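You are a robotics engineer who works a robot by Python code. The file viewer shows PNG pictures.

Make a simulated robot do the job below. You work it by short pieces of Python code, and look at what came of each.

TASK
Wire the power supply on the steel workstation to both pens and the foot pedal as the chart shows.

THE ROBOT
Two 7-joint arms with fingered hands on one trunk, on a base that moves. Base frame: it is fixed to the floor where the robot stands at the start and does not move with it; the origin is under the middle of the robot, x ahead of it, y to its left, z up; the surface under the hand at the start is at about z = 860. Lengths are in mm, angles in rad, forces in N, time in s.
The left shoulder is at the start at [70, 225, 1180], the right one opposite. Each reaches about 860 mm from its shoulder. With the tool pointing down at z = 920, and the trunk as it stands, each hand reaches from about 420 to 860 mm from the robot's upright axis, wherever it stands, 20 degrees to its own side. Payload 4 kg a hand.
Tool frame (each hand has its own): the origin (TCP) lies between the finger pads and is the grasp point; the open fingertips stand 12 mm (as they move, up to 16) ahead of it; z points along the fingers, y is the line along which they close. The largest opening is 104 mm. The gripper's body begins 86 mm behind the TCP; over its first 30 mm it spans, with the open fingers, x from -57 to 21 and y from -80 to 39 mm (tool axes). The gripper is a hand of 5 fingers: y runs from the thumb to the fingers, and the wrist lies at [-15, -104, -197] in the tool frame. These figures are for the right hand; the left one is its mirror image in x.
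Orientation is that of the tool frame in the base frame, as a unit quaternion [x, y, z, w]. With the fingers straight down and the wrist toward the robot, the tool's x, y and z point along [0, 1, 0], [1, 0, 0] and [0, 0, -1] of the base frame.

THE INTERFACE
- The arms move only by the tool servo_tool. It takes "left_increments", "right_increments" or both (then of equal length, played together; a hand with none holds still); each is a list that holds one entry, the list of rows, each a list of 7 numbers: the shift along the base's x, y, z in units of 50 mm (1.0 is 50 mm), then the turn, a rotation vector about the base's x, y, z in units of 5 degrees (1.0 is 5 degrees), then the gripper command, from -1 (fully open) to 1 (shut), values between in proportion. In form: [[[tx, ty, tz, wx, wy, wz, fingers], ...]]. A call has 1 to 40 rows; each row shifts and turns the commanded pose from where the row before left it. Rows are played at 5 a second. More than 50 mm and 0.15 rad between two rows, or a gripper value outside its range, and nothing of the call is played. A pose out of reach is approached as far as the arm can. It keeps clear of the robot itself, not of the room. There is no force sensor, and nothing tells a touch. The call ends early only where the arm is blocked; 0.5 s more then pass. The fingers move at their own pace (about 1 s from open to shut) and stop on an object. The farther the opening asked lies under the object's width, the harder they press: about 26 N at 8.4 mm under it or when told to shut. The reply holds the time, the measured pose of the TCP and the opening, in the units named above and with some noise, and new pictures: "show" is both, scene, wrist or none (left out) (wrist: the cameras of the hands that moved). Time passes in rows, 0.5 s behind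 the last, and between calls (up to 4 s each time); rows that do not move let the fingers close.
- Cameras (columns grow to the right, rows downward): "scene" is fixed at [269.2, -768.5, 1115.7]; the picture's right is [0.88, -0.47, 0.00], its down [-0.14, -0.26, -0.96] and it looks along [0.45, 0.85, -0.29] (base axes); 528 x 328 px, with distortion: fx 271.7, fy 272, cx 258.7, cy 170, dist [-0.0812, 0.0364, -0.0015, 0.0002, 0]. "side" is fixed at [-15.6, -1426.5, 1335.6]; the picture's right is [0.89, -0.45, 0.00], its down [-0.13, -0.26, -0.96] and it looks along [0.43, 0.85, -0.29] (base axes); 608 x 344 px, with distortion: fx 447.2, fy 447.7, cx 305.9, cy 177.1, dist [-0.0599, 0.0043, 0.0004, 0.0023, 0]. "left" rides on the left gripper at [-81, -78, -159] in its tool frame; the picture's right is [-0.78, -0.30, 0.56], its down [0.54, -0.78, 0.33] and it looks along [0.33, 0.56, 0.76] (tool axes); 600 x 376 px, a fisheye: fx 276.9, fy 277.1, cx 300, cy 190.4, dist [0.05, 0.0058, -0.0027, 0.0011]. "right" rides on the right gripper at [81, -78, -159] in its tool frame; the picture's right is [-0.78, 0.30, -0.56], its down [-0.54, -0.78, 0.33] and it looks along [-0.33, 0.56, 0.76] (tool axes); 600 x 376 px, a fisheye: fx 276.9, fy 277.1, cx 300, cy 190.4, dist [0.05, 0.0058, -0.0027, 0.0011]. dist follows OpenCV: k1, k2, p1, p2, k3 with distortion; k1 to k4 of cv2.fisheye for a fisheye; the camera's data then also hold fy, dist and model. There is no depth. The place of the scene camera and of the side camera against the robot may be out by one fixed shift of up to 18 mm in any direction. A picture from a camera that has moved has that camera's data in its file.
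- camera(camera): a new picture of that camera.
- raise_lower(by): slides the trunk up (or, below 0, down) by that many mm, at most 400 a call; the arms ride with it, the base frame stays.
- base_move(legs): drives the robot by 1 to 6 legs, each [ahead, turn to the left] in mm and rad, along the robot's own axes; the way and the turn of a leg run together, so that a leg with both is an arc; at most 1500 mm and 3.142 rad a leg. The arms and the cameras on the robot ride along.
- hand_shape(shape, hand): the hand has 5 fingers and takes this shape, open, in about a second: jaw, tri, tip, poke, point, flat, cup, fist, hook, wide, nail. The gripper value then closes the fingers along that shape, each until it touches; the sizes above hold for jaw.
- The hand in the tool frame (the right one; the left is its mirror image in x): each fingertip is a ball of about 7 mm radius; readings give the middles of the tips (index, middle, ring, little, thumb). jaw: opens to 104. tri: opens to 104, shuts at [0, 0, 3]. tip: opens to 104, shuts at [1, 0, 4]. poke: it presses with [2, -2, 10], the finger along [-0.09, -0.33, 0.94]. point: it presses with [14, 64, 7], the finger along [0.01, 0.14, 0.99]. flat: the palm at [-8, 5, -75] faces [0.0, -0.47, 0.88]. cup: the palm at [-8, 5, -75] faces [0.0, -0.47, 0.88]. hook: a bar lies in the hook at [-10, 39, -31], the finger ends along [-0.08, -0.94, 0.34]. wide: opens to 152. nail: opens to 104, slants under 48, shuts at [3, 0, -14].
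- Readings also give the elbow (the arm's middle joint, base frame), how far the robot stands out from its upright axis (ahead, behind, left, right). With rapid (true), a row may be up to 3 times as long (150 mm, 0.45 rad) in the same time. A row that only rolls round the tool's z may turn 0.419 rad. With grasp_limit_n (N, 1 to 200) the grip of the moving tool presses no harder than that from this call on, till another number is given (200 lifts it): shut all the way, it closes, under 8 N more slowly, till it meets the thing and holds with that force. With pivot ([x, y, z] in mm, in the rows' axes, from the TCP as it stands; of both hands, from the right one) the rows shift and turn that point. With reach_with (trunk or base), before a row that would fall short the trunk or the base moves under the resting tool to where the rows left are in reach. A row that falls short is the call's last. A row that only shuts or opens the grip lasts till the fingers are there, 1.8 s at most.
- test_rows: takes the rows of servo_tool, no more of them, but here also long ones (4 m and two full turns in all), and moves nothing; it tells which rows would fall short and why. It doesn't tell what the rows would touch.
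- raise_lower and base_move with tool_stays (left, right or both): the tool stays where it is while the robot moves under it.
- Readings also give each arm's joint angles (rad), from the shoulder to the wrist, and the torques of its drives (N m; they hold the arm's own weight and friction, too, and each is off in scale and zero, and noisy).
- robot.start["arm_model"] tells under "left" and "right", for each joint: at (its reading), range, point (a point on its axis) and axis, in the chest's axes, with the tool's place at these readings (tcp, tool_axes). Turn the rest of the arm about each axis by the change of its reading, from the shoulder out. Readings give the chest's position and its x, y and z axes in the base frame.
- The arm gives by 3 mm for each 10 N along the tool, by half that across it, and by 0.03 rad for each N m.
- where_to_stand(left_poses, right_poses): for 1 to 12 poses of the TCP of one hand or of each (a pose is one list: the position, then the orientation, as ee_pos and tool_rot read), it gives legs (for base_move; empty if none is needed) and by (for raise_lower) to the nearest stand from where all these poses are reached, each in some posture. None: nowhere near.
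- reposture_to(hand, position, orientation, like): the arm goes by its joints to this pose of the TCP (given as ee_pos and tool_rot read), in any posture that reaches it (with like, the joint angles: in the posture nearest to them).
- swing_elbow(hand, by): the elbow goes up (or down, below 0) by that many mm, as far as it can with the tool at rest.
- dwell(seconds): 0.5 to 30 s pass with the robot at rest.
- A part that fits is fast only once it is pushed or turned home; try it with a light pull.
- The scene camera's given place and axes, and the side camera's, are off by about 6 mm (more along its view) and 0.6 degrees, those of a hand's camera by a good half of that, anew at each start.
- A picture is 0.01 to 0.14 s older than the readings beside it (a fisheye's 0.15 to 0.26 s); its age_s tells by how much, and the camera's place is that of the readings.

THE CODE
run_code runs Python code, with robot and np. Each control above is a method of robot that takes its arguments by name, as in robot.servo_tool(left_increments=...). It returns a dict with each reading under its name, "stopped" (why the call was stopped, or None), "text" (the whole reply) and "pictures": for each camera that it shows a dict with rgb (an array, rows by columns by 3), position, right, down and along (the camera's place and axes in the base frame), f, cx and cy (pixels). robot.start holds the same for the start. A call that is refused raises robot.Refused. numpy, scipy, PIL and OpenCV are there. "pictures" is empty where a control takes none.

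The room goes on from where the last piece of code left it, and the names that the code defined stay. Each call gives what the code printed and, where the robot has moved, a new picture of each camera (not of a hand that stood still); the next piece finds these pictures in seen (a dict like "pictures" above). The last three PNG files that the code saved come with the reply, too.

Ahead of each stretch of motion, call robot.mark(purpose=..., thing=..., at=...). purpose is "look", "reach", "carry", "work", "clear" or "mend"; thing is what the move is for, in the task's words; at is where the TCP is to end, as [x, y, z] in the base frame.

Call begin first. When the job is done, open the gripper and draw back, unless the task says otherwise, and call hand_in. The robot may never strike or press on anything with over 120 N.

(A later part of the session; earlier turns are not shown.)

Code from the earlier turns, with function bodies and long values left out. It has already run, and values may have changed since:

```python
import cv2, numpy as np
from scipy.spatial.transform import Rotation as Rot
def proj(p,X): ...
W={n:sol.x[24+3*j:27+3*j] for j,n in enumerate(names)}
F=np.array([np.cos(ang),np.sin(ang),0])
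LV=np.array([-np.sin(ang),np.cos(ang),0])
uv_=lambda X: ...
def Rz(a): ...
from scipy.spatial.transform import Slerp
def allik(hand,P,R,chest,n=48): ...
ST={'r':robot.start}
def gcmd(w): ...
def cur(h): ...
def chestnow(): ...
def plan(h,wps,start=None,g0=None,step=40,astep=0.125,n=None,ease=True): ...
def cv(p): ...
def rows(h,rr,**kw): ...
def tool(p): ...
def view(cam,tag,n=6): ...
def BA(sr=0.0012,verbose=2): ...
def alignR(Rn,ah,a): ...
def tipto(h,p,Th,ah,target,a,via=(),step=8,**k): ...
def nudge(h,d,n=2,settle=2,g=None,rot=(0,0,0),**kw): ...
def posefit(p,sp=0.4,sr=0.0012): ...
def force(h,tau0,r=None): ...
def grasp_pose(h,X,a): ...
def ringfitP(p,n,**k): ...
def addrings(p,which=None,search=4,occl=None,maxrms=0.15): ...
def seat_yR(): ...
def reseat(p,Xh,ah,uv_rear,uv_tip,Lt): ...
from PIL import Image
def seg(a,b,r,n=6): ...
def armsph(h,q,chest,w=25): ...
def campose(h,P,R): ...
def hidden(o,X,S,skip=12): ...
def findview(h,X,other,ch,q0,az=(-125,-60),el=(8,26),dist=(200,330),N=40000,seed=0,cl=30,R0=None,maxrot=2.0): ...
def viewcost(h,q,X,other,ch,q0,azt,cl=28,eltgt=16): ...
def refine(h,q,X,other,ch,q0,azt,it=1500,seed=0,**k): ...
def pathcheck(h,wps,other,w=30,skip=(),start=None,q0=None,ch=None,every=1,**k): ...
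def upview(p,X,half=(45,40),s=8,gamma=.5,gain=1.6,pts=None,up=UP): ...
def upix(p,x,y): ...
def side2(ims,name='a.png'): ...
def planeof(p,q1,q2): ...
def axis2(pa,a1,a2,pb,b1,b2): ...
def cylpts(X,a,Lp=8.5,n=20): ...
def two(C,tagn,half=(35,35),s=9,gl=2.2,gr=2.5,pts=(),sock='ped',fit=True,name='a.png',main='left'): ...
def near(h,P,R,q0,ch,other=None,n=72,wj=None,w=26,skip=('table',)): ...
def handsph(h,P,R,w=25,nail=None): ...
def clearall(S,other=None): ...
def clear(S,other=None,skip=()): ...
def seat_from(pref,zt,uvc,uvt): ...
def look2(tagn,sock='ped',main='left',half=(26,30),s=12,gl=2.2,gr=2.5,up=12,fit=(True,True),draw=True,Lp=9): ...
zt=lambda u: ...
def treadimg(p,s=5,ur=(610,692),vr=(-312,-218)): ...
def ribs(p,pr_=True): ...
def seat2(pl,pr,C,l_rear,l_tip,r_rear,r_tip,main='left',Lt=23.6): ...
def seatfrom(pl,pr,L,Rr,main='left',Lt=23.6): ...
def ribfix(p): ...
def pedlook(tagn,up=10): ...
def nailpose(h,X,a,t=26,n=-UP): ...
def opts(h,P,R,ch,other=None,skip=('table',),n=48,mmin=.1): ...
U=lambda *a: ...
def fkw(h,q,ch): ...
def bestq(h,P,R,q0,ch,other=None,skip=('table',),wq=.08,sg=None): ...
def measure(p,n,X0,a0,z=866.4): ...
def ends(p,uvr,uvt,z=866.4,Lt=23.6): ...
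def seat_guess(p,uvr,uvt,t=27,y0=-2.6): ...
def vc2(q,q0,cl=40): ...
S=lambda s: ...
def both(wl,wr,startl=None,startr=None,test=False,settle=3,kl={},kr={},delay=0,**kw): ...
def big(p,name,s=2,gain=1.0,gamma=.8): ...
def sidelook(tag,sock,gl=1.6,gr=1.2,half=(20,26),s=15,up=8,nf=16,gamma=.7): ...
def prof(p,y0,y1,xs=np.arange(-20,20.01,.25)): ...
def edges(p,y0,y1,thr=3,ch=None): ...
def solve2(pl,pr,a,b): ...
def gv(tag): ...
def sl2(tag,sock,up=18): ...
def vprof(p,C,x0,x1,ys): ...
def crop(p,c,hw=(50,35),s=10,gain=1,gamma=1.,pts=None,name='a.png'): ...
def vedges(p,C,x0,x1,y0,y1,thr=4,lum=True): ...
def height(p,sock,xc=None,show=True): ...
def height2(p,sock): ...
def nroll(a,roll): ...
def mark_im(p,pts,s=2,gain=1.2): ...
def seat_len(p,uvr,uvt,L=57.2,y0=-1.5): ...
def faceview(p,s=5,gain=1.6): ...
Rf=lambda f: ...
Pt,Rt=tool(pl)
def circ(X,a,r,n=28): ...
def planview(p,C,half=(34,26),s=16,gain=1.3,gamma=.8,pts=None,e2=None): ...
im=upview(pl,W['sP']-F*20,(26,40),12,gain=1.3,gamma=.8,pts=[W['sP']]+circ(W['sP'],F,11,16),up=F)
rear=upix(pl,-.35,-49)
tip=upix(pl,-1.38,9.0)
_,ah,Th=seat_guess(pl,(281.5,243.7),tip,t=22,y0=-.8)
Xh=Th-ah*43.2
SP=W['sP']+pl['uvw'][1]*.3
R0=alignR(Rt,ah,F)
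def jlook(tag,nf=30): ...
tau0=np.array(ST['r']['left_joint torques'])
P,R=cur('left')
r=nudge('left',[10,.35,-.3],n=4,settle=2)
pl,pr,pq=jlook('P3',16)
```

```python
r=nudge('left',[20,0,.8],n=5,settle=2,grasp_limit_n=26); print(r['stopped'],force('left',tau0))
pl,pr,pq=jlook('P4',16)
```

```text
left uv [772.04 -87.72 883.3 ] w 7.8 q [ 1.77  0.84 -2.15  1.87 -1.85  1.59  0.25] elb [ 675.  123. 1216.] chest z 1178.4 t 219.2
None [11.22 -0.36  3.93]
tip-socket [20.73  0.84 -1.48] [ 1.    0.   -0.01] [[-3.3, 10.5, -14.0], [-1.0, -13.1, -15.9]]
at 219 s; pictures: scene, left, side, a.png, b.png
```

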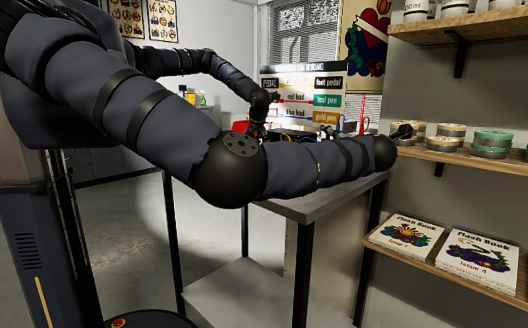

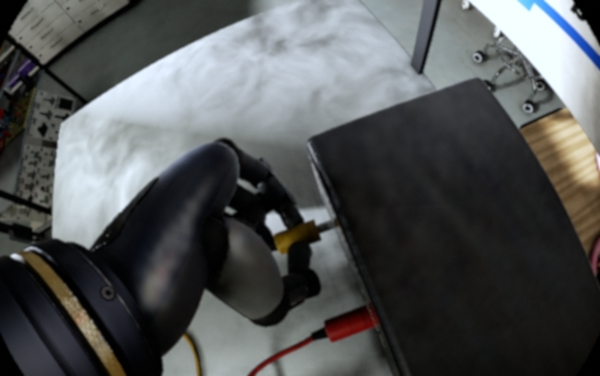

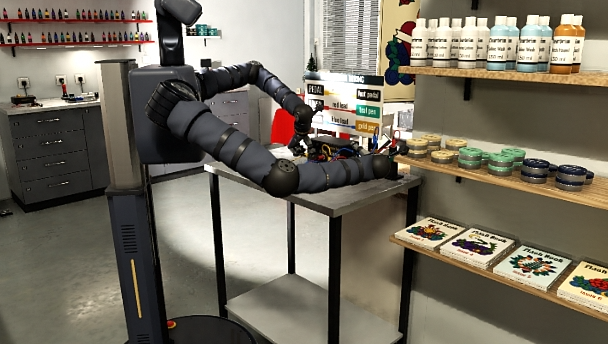

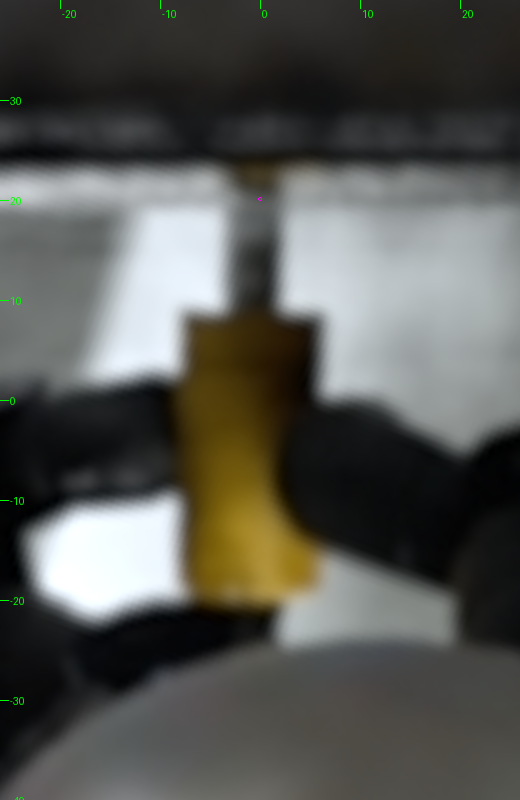

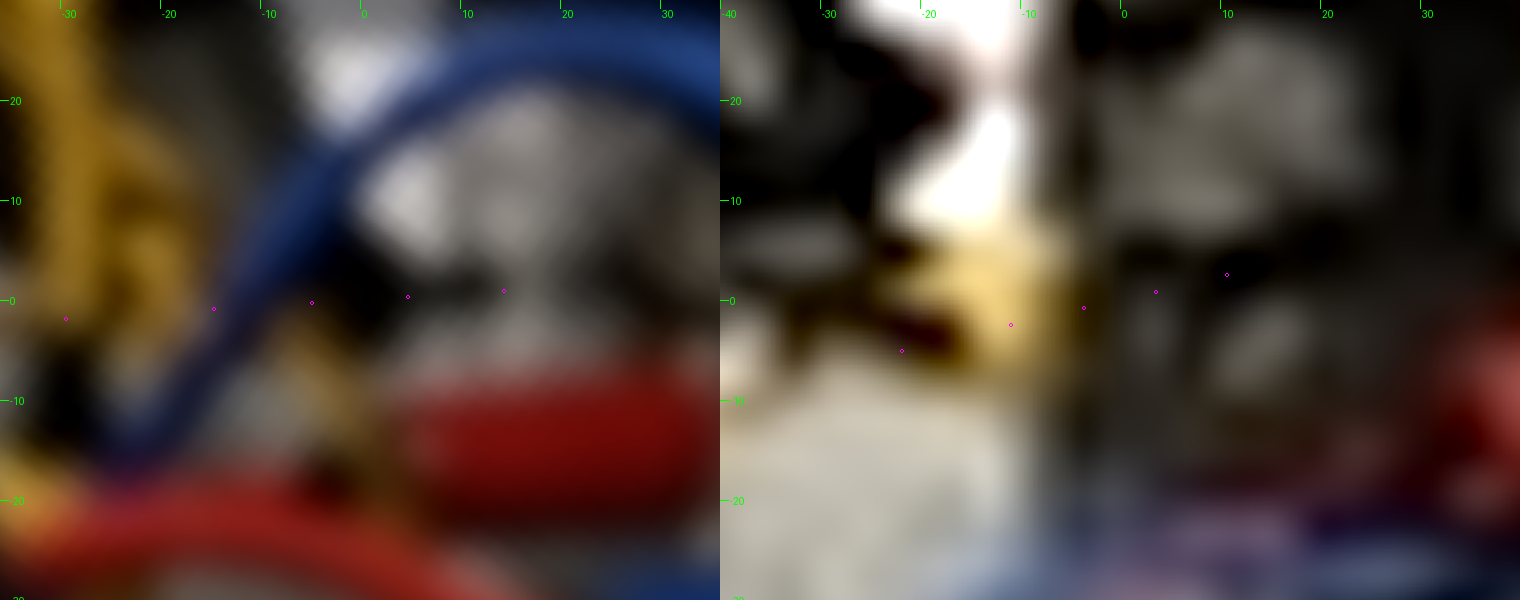

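```python
r=nudge('left',[14,0,-.8],n=4,settle=2); print(r['stopped'],force('left',tau0))
def jlook2(tag):
    pl=view('left','L'+tag,20); Pt,Rt=tool(pl)
    print('tip-socket',uv_(Pt+Rt@Th-W['sP']),pl['tips'][[0,4]].tolist())
    upview(pl,(W['sP']+W['sL'])/2-F*20,(60,34),9,gain=1.6,gamma=.7,pts=[W[s]-F*d for s in('sP','sL') for d in (0,29.5)],up=F).save('a.png'); return pl
pl=jlook2('P5')
```

```text
left uv [783.99 -89.68 882.8 ] w 7.9 q [ 1.76  0.84 -2.15  1.82 -1.85  1.58  0.21] elb [ 674.  124. 1215.] chest z 1178.5 t 220.5
None [16.36 -0.17  4.83]
tip-socket [32.27  0.29 -1.31] [[-3.3, 10.5, -14.0], [-1.0, -13.1, -15.9]]
at 221 s; pictures: scene, left, side, a.png
```

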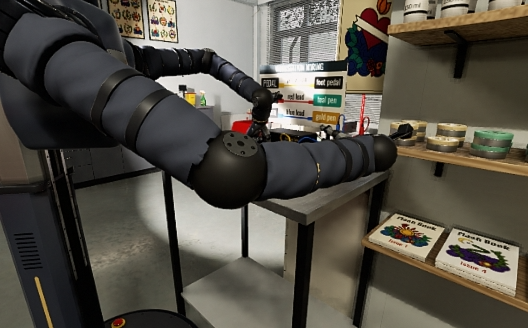

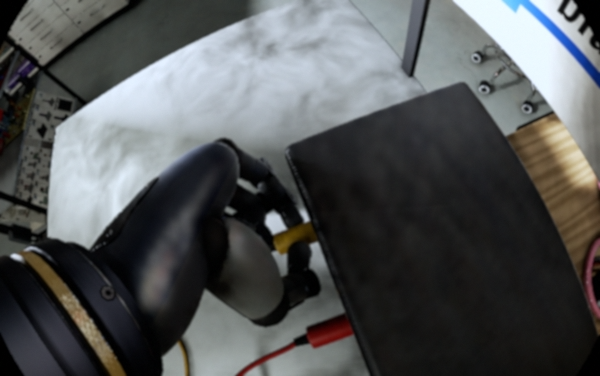

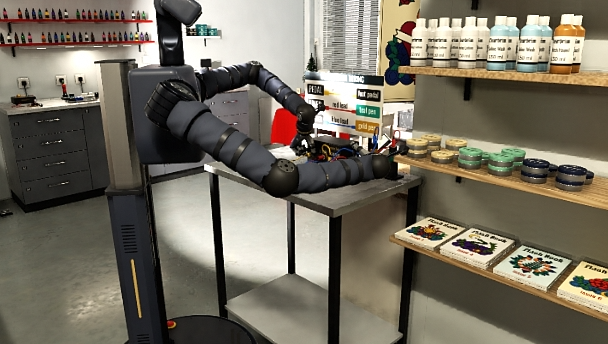

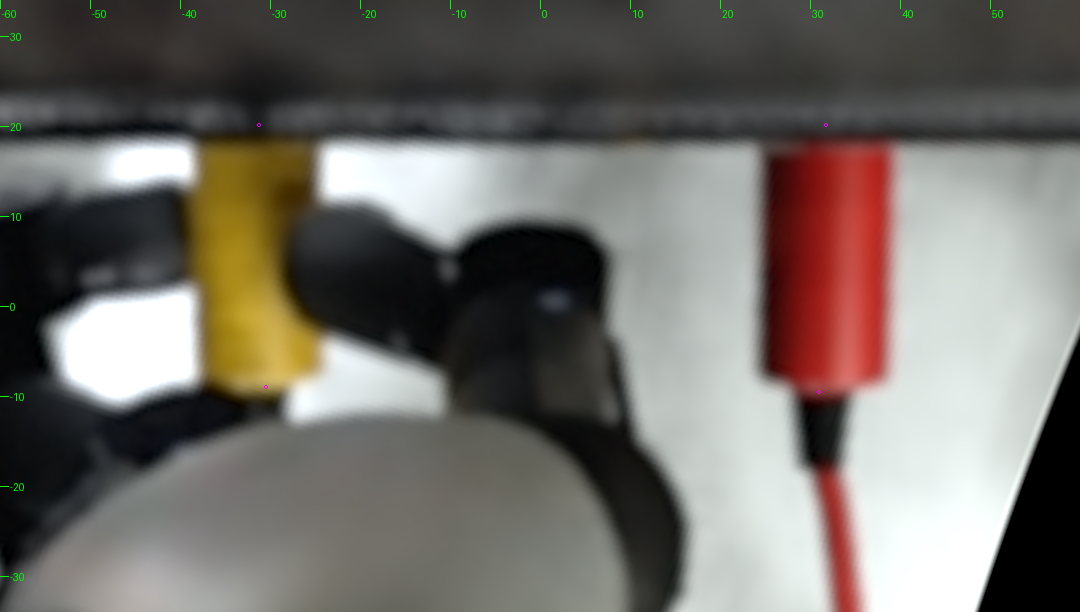

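```python
def rears(p):
    out=[]
    for s in ('sP','sL'):
        C=W[s]-F*29.5; upview(p,C,(2,2),2,up=F); X,e1,e2=p['uvw']; ys=np.arange(-6,6,.25); res=[]
        for x0,x1 in ((-5.8,-4.2),(4.2,5.8)):
            A,B=np.meshgrid(np.linspace(x0,x1,6),ys); uv=proj(cv(p),(X+A[...,None]*e1+B[...,None]*e2).reshape(-1,3)).reshape(*A.shape,2).astype(np.float32)
            a=cv2.remap(np.asarray(p['rgb'],np.float32),uv[...,0],uv[...,1],cv2.INTER_CUBIC).mean(1); g=a[:,0]-a[:,2]; d=np.clip(np.gradient(g),0,None); k=d.argmax(); m=np.abs(ys-ys[k])<2
            res.append(round(float((ys[m]*d[m]).sum()/d[m].sum()),2))
        out.append(res)
    print(p['tag'],'rear ends (yellow, red)',out)
rears(pl)
r=nudge('left',[2.2,0,-.5],n=1,settle=1); print(r['stopped'],force('left',tau0))
pl=jlook2('P6'); rears(pl); Image.open('a.png').save('b.png')
r=nudge('left',[-14.5,0,0],n=4,settle=2); print(r['stopped'],force('left',tau0))
pl=jlook2('P7'); rears(pl)
```

```text
LP5 rear ends (yellow, red) [[0.51, 0.85], [1.15, 0.84]]
left uv [785.76 -87.29 882.4 ] w 7.9 q [ 1.76  0.84 -2.15  1.82 -1.85  1.58  0.21] elb [ 674.  124. 1215.] chest z 1178.5 t 221.2
None [17.67 -0.56  5.35]
tip-socket [34.23  0.71 -1.88] [[-2.8, 11.3, -15.1], [-0.5, -12.2, -16.3]]
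LP6 rear ends (yellow, red) [[2.45, 2.21], [1.98, 2.04]]
left uv [781.86 -89.45 882.2 ] w 6.9 q [ 1.76  0.84 -2.15  1.84 -1.86  1.59  0.23] elb [ 672.  125. 1215.] chest z 1178.7 t 222.9
None [-3.19 -1.14  2.38]
tip-socket [29.89  0.14 -2.05] [[-3.4, 10.5, -12.6], [-1.8, -12.9, -15.3]]
LP7 rear ends (yellow, red) [[0.6, 0.4], [0.28, 0.56]]
at 223 s; pictures: scene, side, b.png, a.png
```

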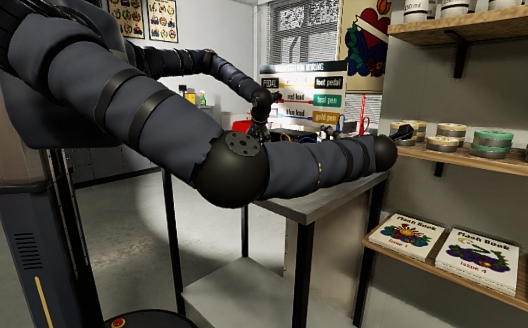

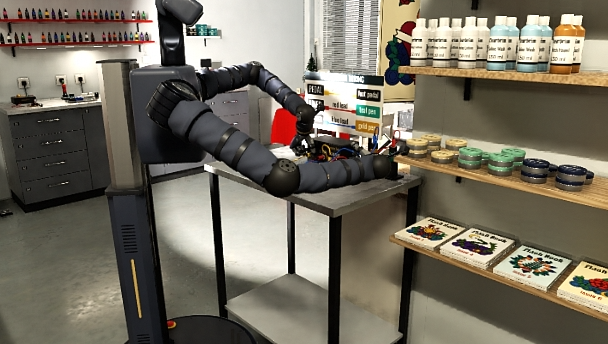

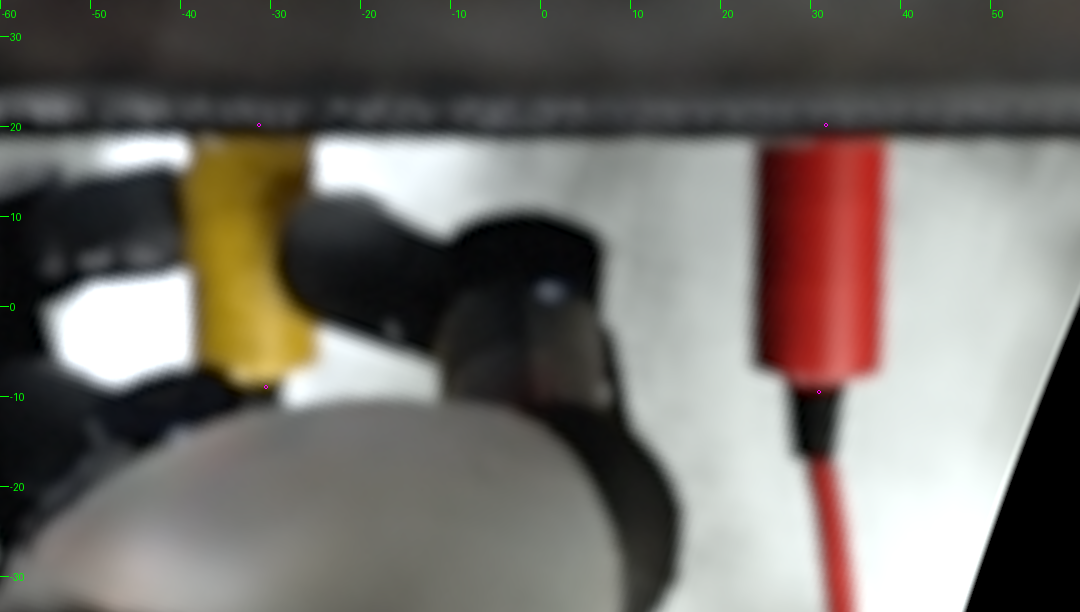

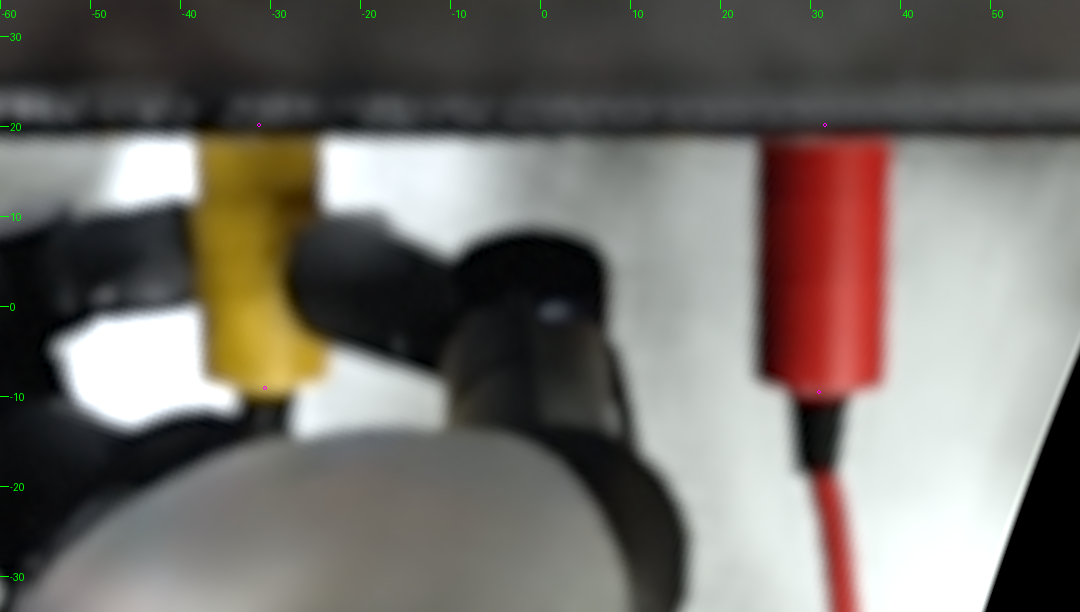

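```python
P0,Rc=cur('left'); Pr,Rr=cur('right'); ch=chestnow()
Pe=U(610,-20,1030)
Re=Rot.from_rotvec(LV*np.radians(-22)).as_matrix()@Rc
print(uv_(Re[:,2]))
g1=gcmd(30); 
wl=[(P0-F*8+[0,0,32],Rc,g1,16),(P0-F*45+LV*15+[0,0,85],Rc,gcmd(48),30),(Pe,Re,-1.,35)]
Pre=Pr-F*95+LV*5+[0,0,55]
wr=[(Pre,Rr,-1.,25)]
robot.mark(purpose='clear',thing='yellow cord jack in the PEDAL socket',at=[float(x) for x in Pe])
r=rows('left',[[*(F*1.5/50),0,0,0,g1],[0]*6+[g1]]); print(r['stopped'],force('left',tau0))
pl=jlook2('P8'); rears(pl); big(pl,'b.png',gain=1.3)
both(wl,wr,test=True,delay=1)
oth=armsph('right',np.array(ST['r']['right_joint angles']),ch,30)
pathcheck('left',wl,oth,w=40,skip=('table',))
ol=armsph('left',np.array(ST['r']['left_joint angles']),ch,30)
pathcheck('right',wr,ol,w=100)
```

```text
[ 0.68 -0.2  -0.7 ]
left uv [781.24 -89.79 883.8 ] w 24.7 q [ 1.76  0.84 -2.15  1.84 -1.86  1.59  0.23] elb [ 676.  127. 1214.] chest z 1179.4 t 223.8
None [-0.17  0.23  1.3 ]
tip-socket [29.17 -1.41 -0.78] [[-3.1, 20.2, -14.1], [-1.7, -20.9, -14.7]]
LP8 rear ends (yellow, red) [[1.24, 0.64], [1.14, 0.77]]
14 left hand would fall short: row 9, 10, 11 (row 9: joint 4 at its end (1 is at the shoulder); short by 17.0 mm and 0.035 rad; the last pose is in reach with the trunk moved by 150.0 mm; with reach_with the robot looks for a place from which the rows are in reach)
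left fingertips at the last pose, as now bent (base frame): [[578.0, 179.0, 1036.0], [544.0, 152.0, 1063.0], [529.0, 145.0, 1058.0], [517.0, 140.0, 1053.0], [585.0, 139.0, 1045.0]]
right fingertips at the last pose, as now bent (base frame): [[669.0, -223.0, 1032.0], [649.0, -277.0, 1031.0], [633.0, -283.0, 1024.0], [623.0, -287.0, 1018.0], [650.0, -240.0, 1070.0]]
[(0, 9, 'psu', 0.4), (1, 12, 'psu', 0.4), (2, 19, 'psu', 0.36), (3, 35, 'psu', 0.31), (4, 53, 'psu', 0.23), (5, 82, 'psu', 0.21), (6, 100, 'yloop', 0.18), (7, 123, 'yloop', 0.06), (8, 'no ik'), (9, 'no ik'), (10, 'no ik')]
[(0, 50, 'table', 0.88), (1, 62, 'table', 0.91), (2, 74, 'table', 0.94), (3, 86, 'table', 0.95), (4, 94, 'table', 0.96), (5, 99, 'table', 0.94)]
at 224 s; pictures: scene, left, side, a.png, b.png
```

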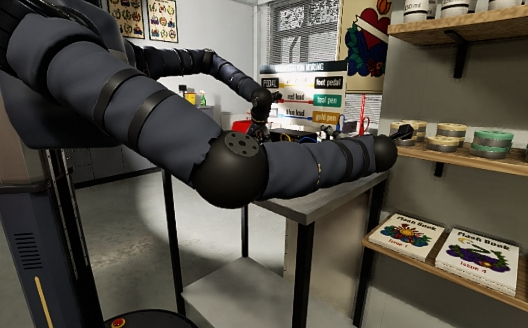

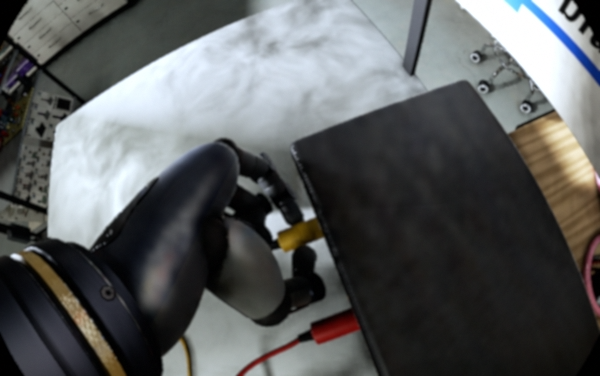

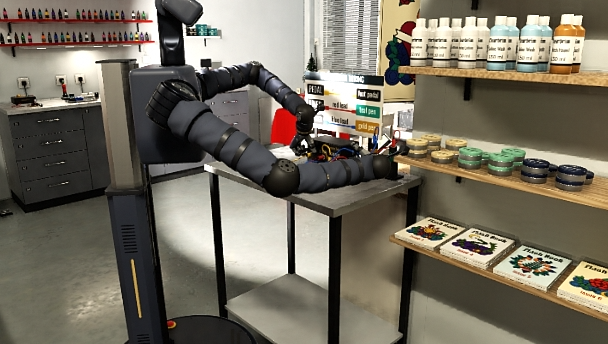

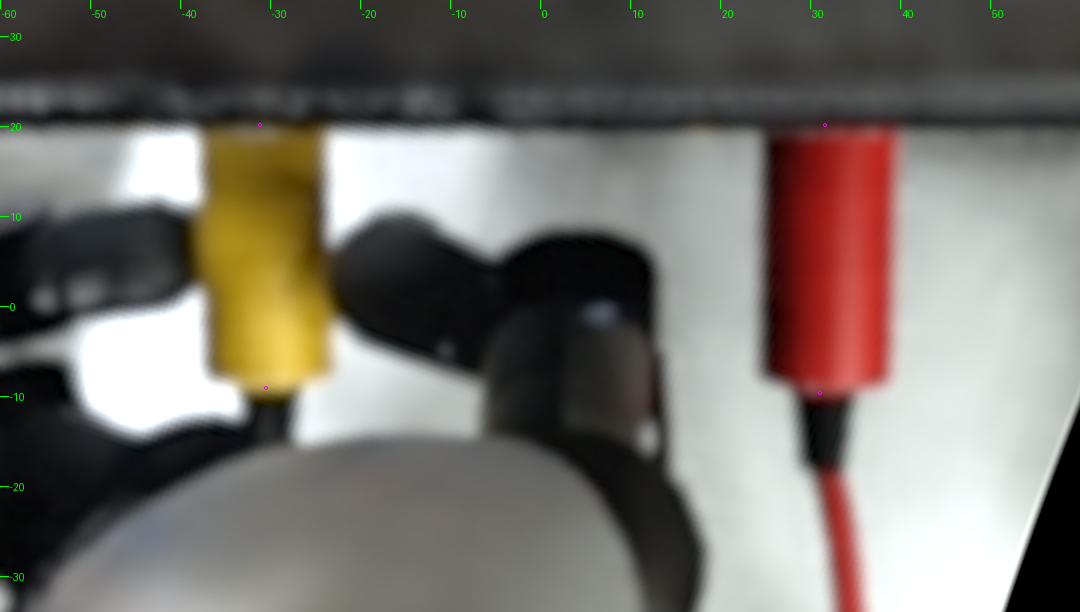

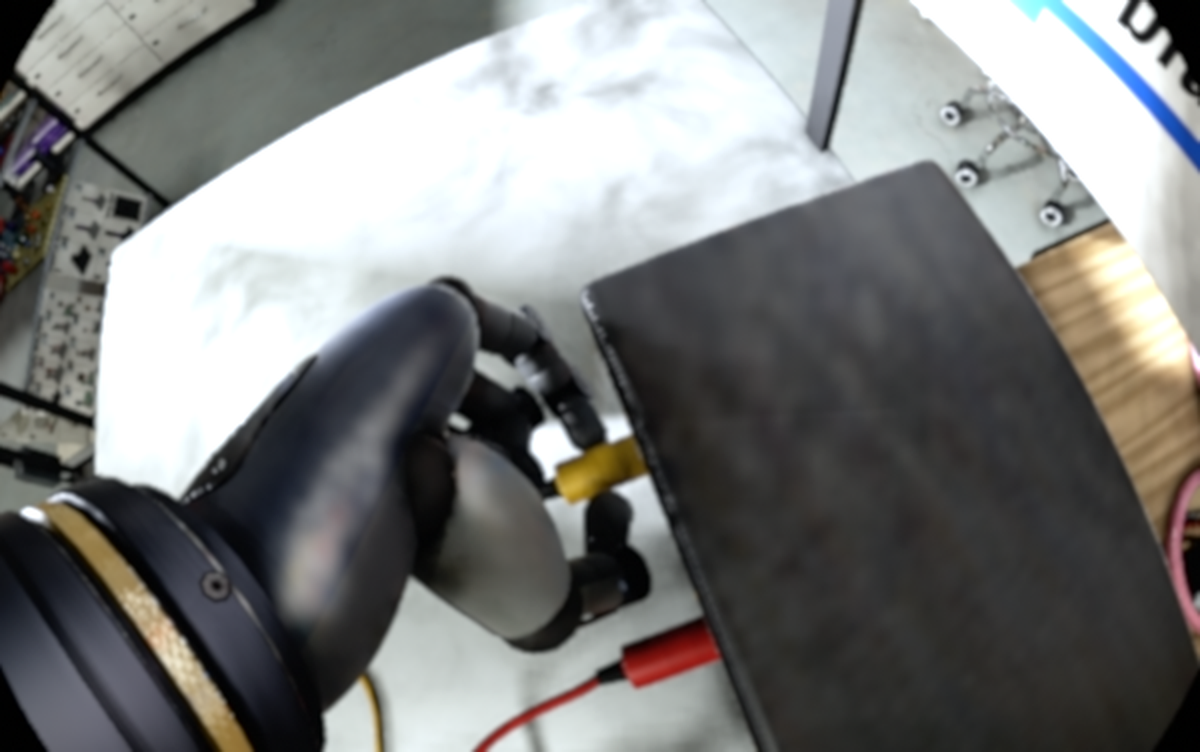

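```python
P0,Rc=cur('left'); q0=np.array(ST['r']['left_joint angles'])
res=[]
for (u,v,z) in [(690,-20,1010),(700,20,1000),(670,30,990),(680,60,1000),(720,0,1040),(660,-40,1000)]:
    for yaw in (-25,0):
        for pit in (0,-15):
            R=Rz(np.radians(yaw))@Rot.from_rotvec(LV*np.radians(pit)).as_matrix()@Rc; P=U(u,v,z)
            o=allik('left',P,R,ch,48)
            if not o: continue
            mg,q,el=min(o,key=lambda x:np.linalg.norm(x[1]-q0)+3*max(0,.2-x[0])); pc=campose('left',P,R)
            print((u,v,z),yaw,pit,round(mg,2),q.round(1),int(clear(armsph('left',q,ch,100),oth)[0]),[proj(pc,W[k]).round().astype(int).tolist() for k in('sP','sS','ped','gold','teal')])
```

```text
(690, -20, 1010) -25 0 0.07 [ 2.1  1.3 -2.   2.4 -1.9  1.8 -0.2] 129 [[426, 229], [504, 299], [492, 388], [645, 328], [673, 365]]
(690, -20, 1010) 0 0 0.14 [ 2.2  1.1 -2.2  2.3 -1.6  1.9  0.3] 116 [[430, 278], [470, 379], [415, 453], [583, 476], [590, 524]]
(690, -20, 1010) 0 -15 0.05 [ 2.1  1.1 -2.2  2.5 -1.9  1.9  0.6] 116 [[398, 290], [436, 386], [389, 461], [549, 467], [558, 512]]
(700, 20, 1000) -25 0 0.05 [ 2.4  1.5 -2.4  2.5 -2.   1.8 -0.3] 131 [[450, 258], [526, 328], [512, 417], [664, 355], [688, 389]]
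(700, 20, 1000) 0 0 0.14 [ 2.3  1.3 -2.3  2.4 -1.7  1.9  0.2] 116 [[439, 316], [475, 416], [418, 488], [585, 511], [589, 554]]
(700, 20, 1000) 0 -15 0.01 [ 2.2  1.2 -2.3  2.5 -2.   1.9  0.4] 120 [[408, 326], [444, 420], [395, 496], [554, 499], [561, 540]]
(670, 30, 990) 0 0 0.03 [ 2.   1.3 -2.   2.5 -1.8  2.   0.3] 121 [[471, 313], [506, 412], [450, 488], [614, 504], [616, 548]]
(680, 60, 1000) 0 0 0.02 [ 2.4  1.5 -2.3  2.5 -1.8  2.   0.1] 131 [[468, 341], [500, 434], [445, 504], [602, 522], [604, 561]]
(720, 0, 1040) -25 0 0.15 [ 2.4  1.4 -2.2  2.4 -1.9  1.8 -0.4] 142 [[416, 263], [488, 328], [474, 409], [621, 359], [649, 391]]
(720, 0, 1040) 0 0 0.11 [ 2.4  1.2 -2.3  2.2 -1.6  1.9  0.1] 128 [[406, 305], [442, 397], [390, 462], [546, 491], [554, 534]]
(720, 0, 1040) 0 -15 0.08 [ 2.3  1.2 -2.3  2.4 -1.9  1.9  0.4] 131 [[374, 317], [408, 406], [362, 474], [515, 486], [525, 528]]
(660, -40, 1000) -25 0 0.01 [ 2.   1.2 -2.   2.5 -1.8  1.9  0. ] 125 [[430, 196], [511, 266], [503, 358], [654, 292], [683, 333]]
(660, -40, 1000) 0 0 0.14 [ 2.1  1.  -2.1  2.4 -1.6  1.8  0.5] 103 [[449, 248], [491, 352], [439, 432], [610, 448], [616, 501]]
(660, -40, 1000) 0 -15 0.02 [ 2.   0.9 -2.1  2.5 -1.8  1.9  0.7] 106 [[416, 263], [456, 359], [412, 438], [570, 438], [578, 487]]
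at 224 s; pictures: none, as the robot has not moved
```

```python
for (u,v,z) in [(715,-60,1040),(730,-70,1050),(700,-70,1030),(740,-40,1050)]:
    for yaw in (-30,-15):
        for rl in (0,15):
            R=Rz(np.radians(yaw))@Rot.from_rotvec(-F*np.radians(rl)).as_matrix()@Rc; P=U(u,v,z)
            o=allik('left',P,R,ch,48)
            if not o: continue
            mg,q,el=min(o,key=lambda x:np.linalg.norm(x[1]-q0)+3*max(0,.3-x[0])); pc=campose('left',P,R)
            print((u,v,z),yaw,rl,round(mg,2),q.round(1),int(clear(armsph('left',q,ch,100),oth)[0]),[proj(pc,W[k]).round().astype(int).tolist() for k in('sP','sS','ped','gold','teal')])
```

```text
(715, -60, 1040) -30 0 0.19 [ 2.1  1.2 -2.   2.3 -1.8  1.8 -0.3] 105 [[378, 223], [459, 282], [454, 366], [602, 300], [638, 334]]
(715, -60, 1040) -30 15 0.23 [ 2.3  1.3 -2.1  2.3 -1.7  1.6 -0.4] 94 [[367, 194], [441, 254], [432, 330], [569, 284], [595, 315]]
(715, -60, 1040) -15 0 0.2 [ 2.2  1.  -2.1  2.2 -1.7  1.8  0. ] 110 [[387, 239], [450, 319], [421, 399], [584, 379], [609, 423]]
(715, -60, 1040) -15 15 0.24 [ 2.2  1.3 -2.   2.3 -1.7  1.7 -0.1] 104 [[374, 210], [430, 287], [401, 358], [544, 350], [561, 387]]
(730, -70, 1050) -30 0 0.27 [ 2.3  1.1 -2.2  2.2 -1.8  1.7 -0.3] 103 [[364, 229], [443, 288], [438, 370], [586, 308], [623, 342]]
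(730, -70, 1050) -30 15 0.3 [ 2.3  1.3 -2.1  2.2 -1.7  1.6 -0.4] 90 [[352, 199], [426, 258], [417, 332], [553, 289], [582, 319]]
(730, -70, 1050) -15 0 0.25 [ 2.4  1.  -2.3  2.2 -1.6  1.7 -0. ] 111 [[371, 241], [433, 320], [404, 398], [566, 382], [593, 426]]
(730, -70, 1050) -15 15 0.31 [ 2.2  1.2 -2.   2.2 -1.7  1.7 -0.1] 98 [[359, 211], [414, 287], [386, 356], [528, 351], [547, 388]]
(700, -70, 1030) -30 0 0.17 [ 2.1  1.1 -1.9  2.3 -1.8  1.8 -0.2] 102 [[380, 206], [463, 267], [459, 353], [608, 283], [645, 319]]
(700, -70, 1030) -30 15 0.19 [ 2.2  1.3 -2.1  2.3 -1.7  1.6 -0.3] 91 [[369, 178], [445, 240], [437, 319], [576, 270], [604, 303]]
(700, -70, 1030) -15 0 0.2 [ 2.2  1.  -2.1  2.3 -1.7  1.8  0.1] 99 [[392, 223], [457, 304], [429, 388], [595, 364], [621, 410]]
(700, -70, 1030) -15 15 0.2 [ 2.1  1.2 -2.   2.3 -1.7  1.7  0. ] 103 [[381, 196], [438, 275], [409, 349], [555, 339], [572, 378]]
(740, -40, 1050) -30 0 0.21 [ 2.2  1.3 -2.   2.3 -1.8  1.8 -0.4] 115 [[379, 250], [457, 308], [450, 389], [597, 329], [632, 360]]
(740, -40, 1050) -30 15 0.3 [ 2.4  1.4 -2.2  2.2 -1.7  1.6 -0.5] 103 [[366, 220], [437, 277], [427, 349], [560, 307], [587, 335]]
(740, -40, 1050) -15 0 0.2 [ 2.3  1.1 -2.2  2.2 -1.7  1.8 -0.1] 122 [[380, 265], [440, 344], [410, 420], [570, 406], [595, 446]]
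(740, -40, 1050) -15 15 0.3 [ 2.3  1.3 -2.1  2.2 -1.7  1.7 -0.2] 110 [[367, 235], [420, 308], [391, 375], [530, 371], [547, 404]]
at 224 s; pictures: none, as the robot has not moved
```

```python
Pe=U(725,-55,1045); Re=Rz(np.radians(-30))@Rot.from_rotvec(-F*np.radians(8)).as_matrix()@Rc
sl=Slerp([0,1],Rot.from_matrix([Rc,Re]))
wl=[(P0-F*7+[0,0,30],Rc,g1,15),(P0-F*28+LV*10+[0,0,85],sl(.25).as_matrix(),gcmd(48),30),(Pe,Re,-1.,32)]
Pr,Rr=cur('right'); wr=[(Pr-F*95+LV*5+[0,0,55],Rr,-1.,22)]
both(wl,wr,test=True,delay=1)
pathcheck('left',wl,oth,w=40,skip=('table',))
t=robot.test_rows(left_increments=[plan('left',wl)])['text']
if 'every row is in reach' in t:
    robot.mark(purpose='clear',thing='yellow cord jack in the PEDAL socket',at=[float(x) for x in Pe])
    r=both(wl,wr,delay=1); print(r['stopped'])
    pl=view('left','Lend',30); pr=view('right','Rend',30); big(pl,'a.png',gain=1.3); big(pr,'b.png',gain=1.2)
```

```text
12 every row is in reach
left fingertips at the last pose, as now bent (base frame): [[714.0, 182.0, 1049.0], [685.0, 179.0, 1091.0], [667.0, 181.0, 1093.0], [654.0, 183.0, 1093.0], [703.0, 145.0, 1065.0]]
right fingertips at the last pose, as now bent (base frame): [[669.0, -224.0, 1033.0], [650.0, -278.0, 1031.0], [634.0, -284.0, 1024.0], [623.0, -288.0, 1019.0], [650.0, -241.0, 1070.0]]
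[(0, 9, 'psu', 0.4), (1, 12, 'psu', 0.4), (2, 17, 'psu', 0.35), (3, 26, 'psu', 0.36), (4, 42, 'psu', 0.32), (5, 61, 'psu', 0.3), (6, 82, 'psu', 0.29), (7, 98, 'psu', 0.25), (8, 106, 'psu', 0.25)]
left uv [ 724.32  -54.2  1043.7 ] w 98.5 q [ 2.2   1.29 -2.02  2.27 -1.77  1.7  -0.38] elb [ 609.  266. 1235.] chest z 1179.3 t 226.4
right uv [ 562.17 -416.62 1050.9 ] w 104.3 q [ 0.89  0.76 -0.95  1.58 -0.77  1.02 -1.72] elb [ 133. -595. 1030.] chest z 1179.3 t 226.4
None
at 226 s; pictures: scene, right, left, side, a.png, b.png
```

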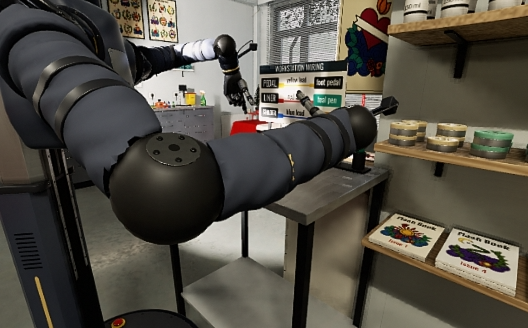

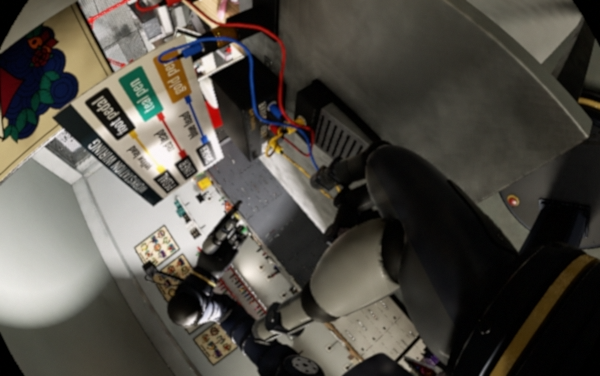

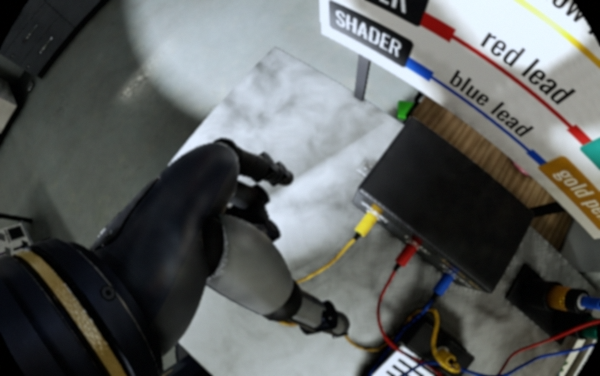

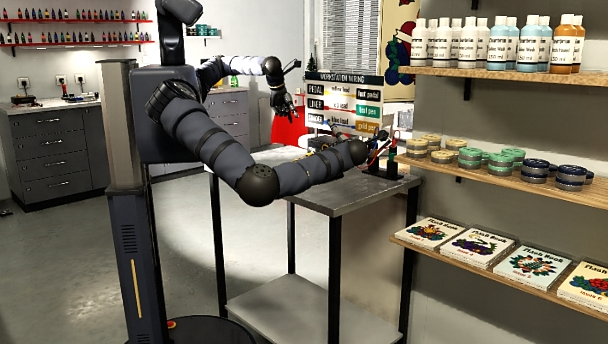

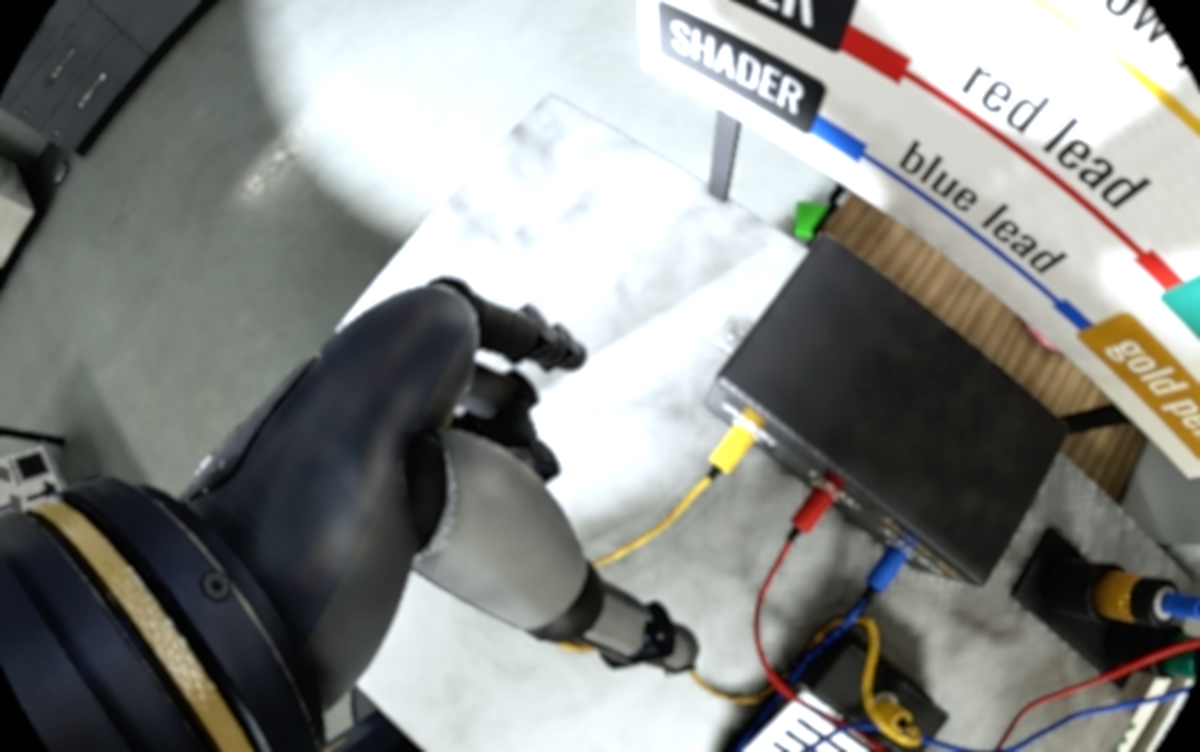

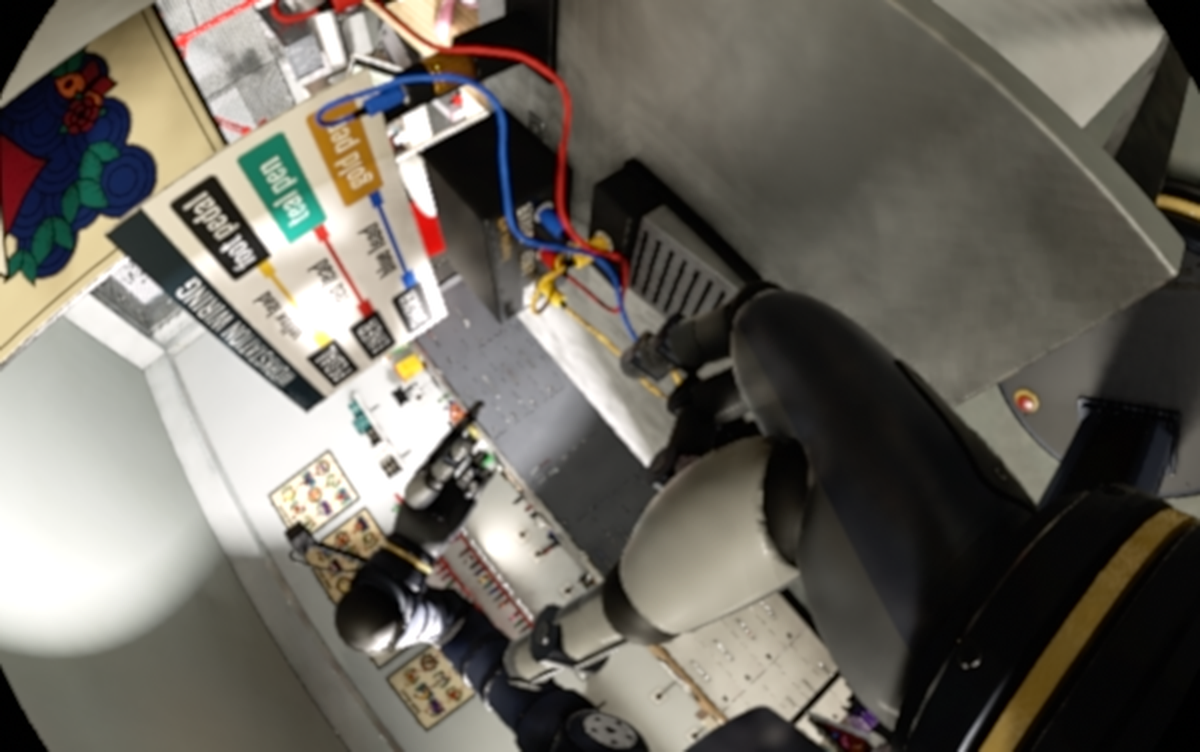

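```python
upview(pl,W['sL']-F*15,(90,36),7,gain=1.4,gamma=.7,pts=[W[s]-F*d for s in('sP','sL','sS') for d in (0,29)],up=F).save('a.png')
pq=view('side','sd',40)
side2([upview(pr,W['ped']+[0,0,16],(30,40),8,gain=1.6,gamma=.7,pts=[W['ped'],W['ped']+[0,0,28]]),upview(pr,W['gold']+[0,0,16],(30,40),8,gain=1.4,gamma=.7,pts=[W['gold'],W['gold']+[0,0,28]]),upview(pq,(W['gold']+W['teal'])/2,(70,80),4,gain=1.4,gamma=.7,pts=[W['gold'],W['gold']+[0,0,28],W['teal'],W['teal']+[0,0,28]])],'b.png')
side2([upview(gv(t),W['ped']+[0,0,16],(30,40),8,gain=1.6,gamma=.7,pts=[W['ped'],W['ped']+[0,0,28]]) for t in ('after_ped','Lend')],'c.png')
```

```text
at 226 s; pictures: a.png, b.png, c.png
```

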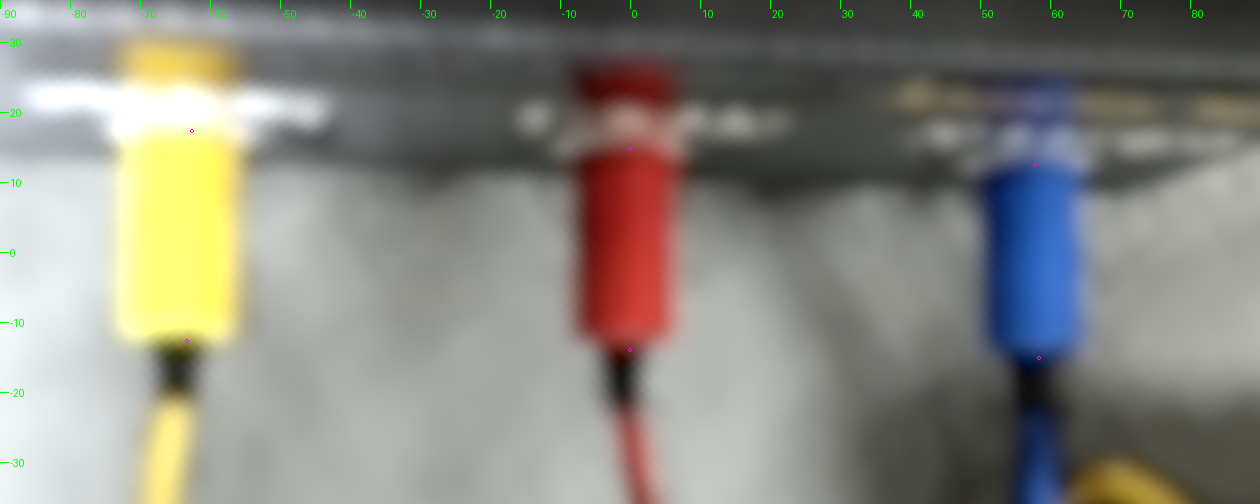

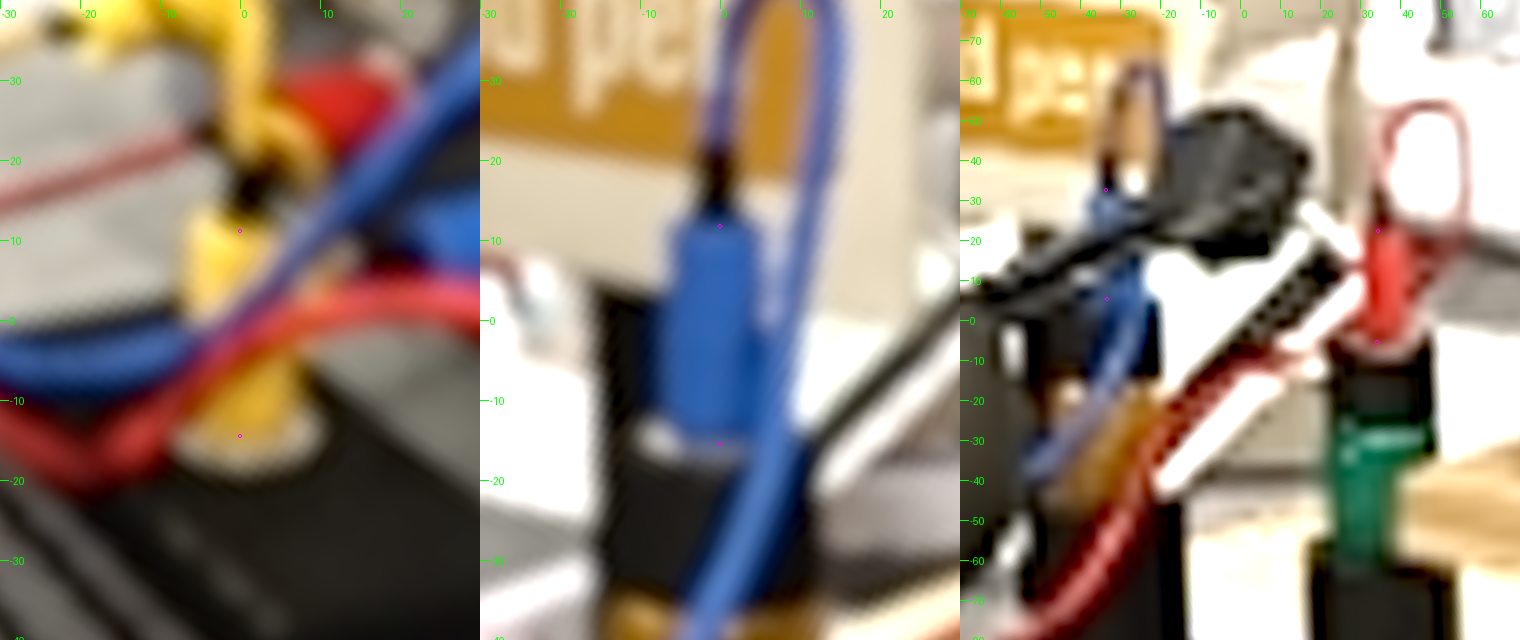

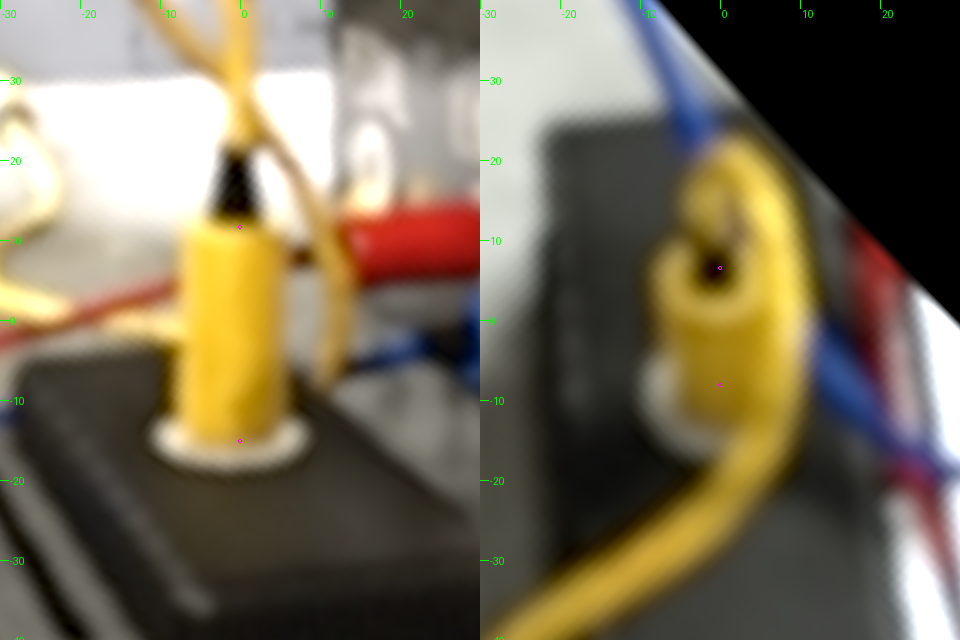

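Request:
hand_in()

```text
Handed in.
```

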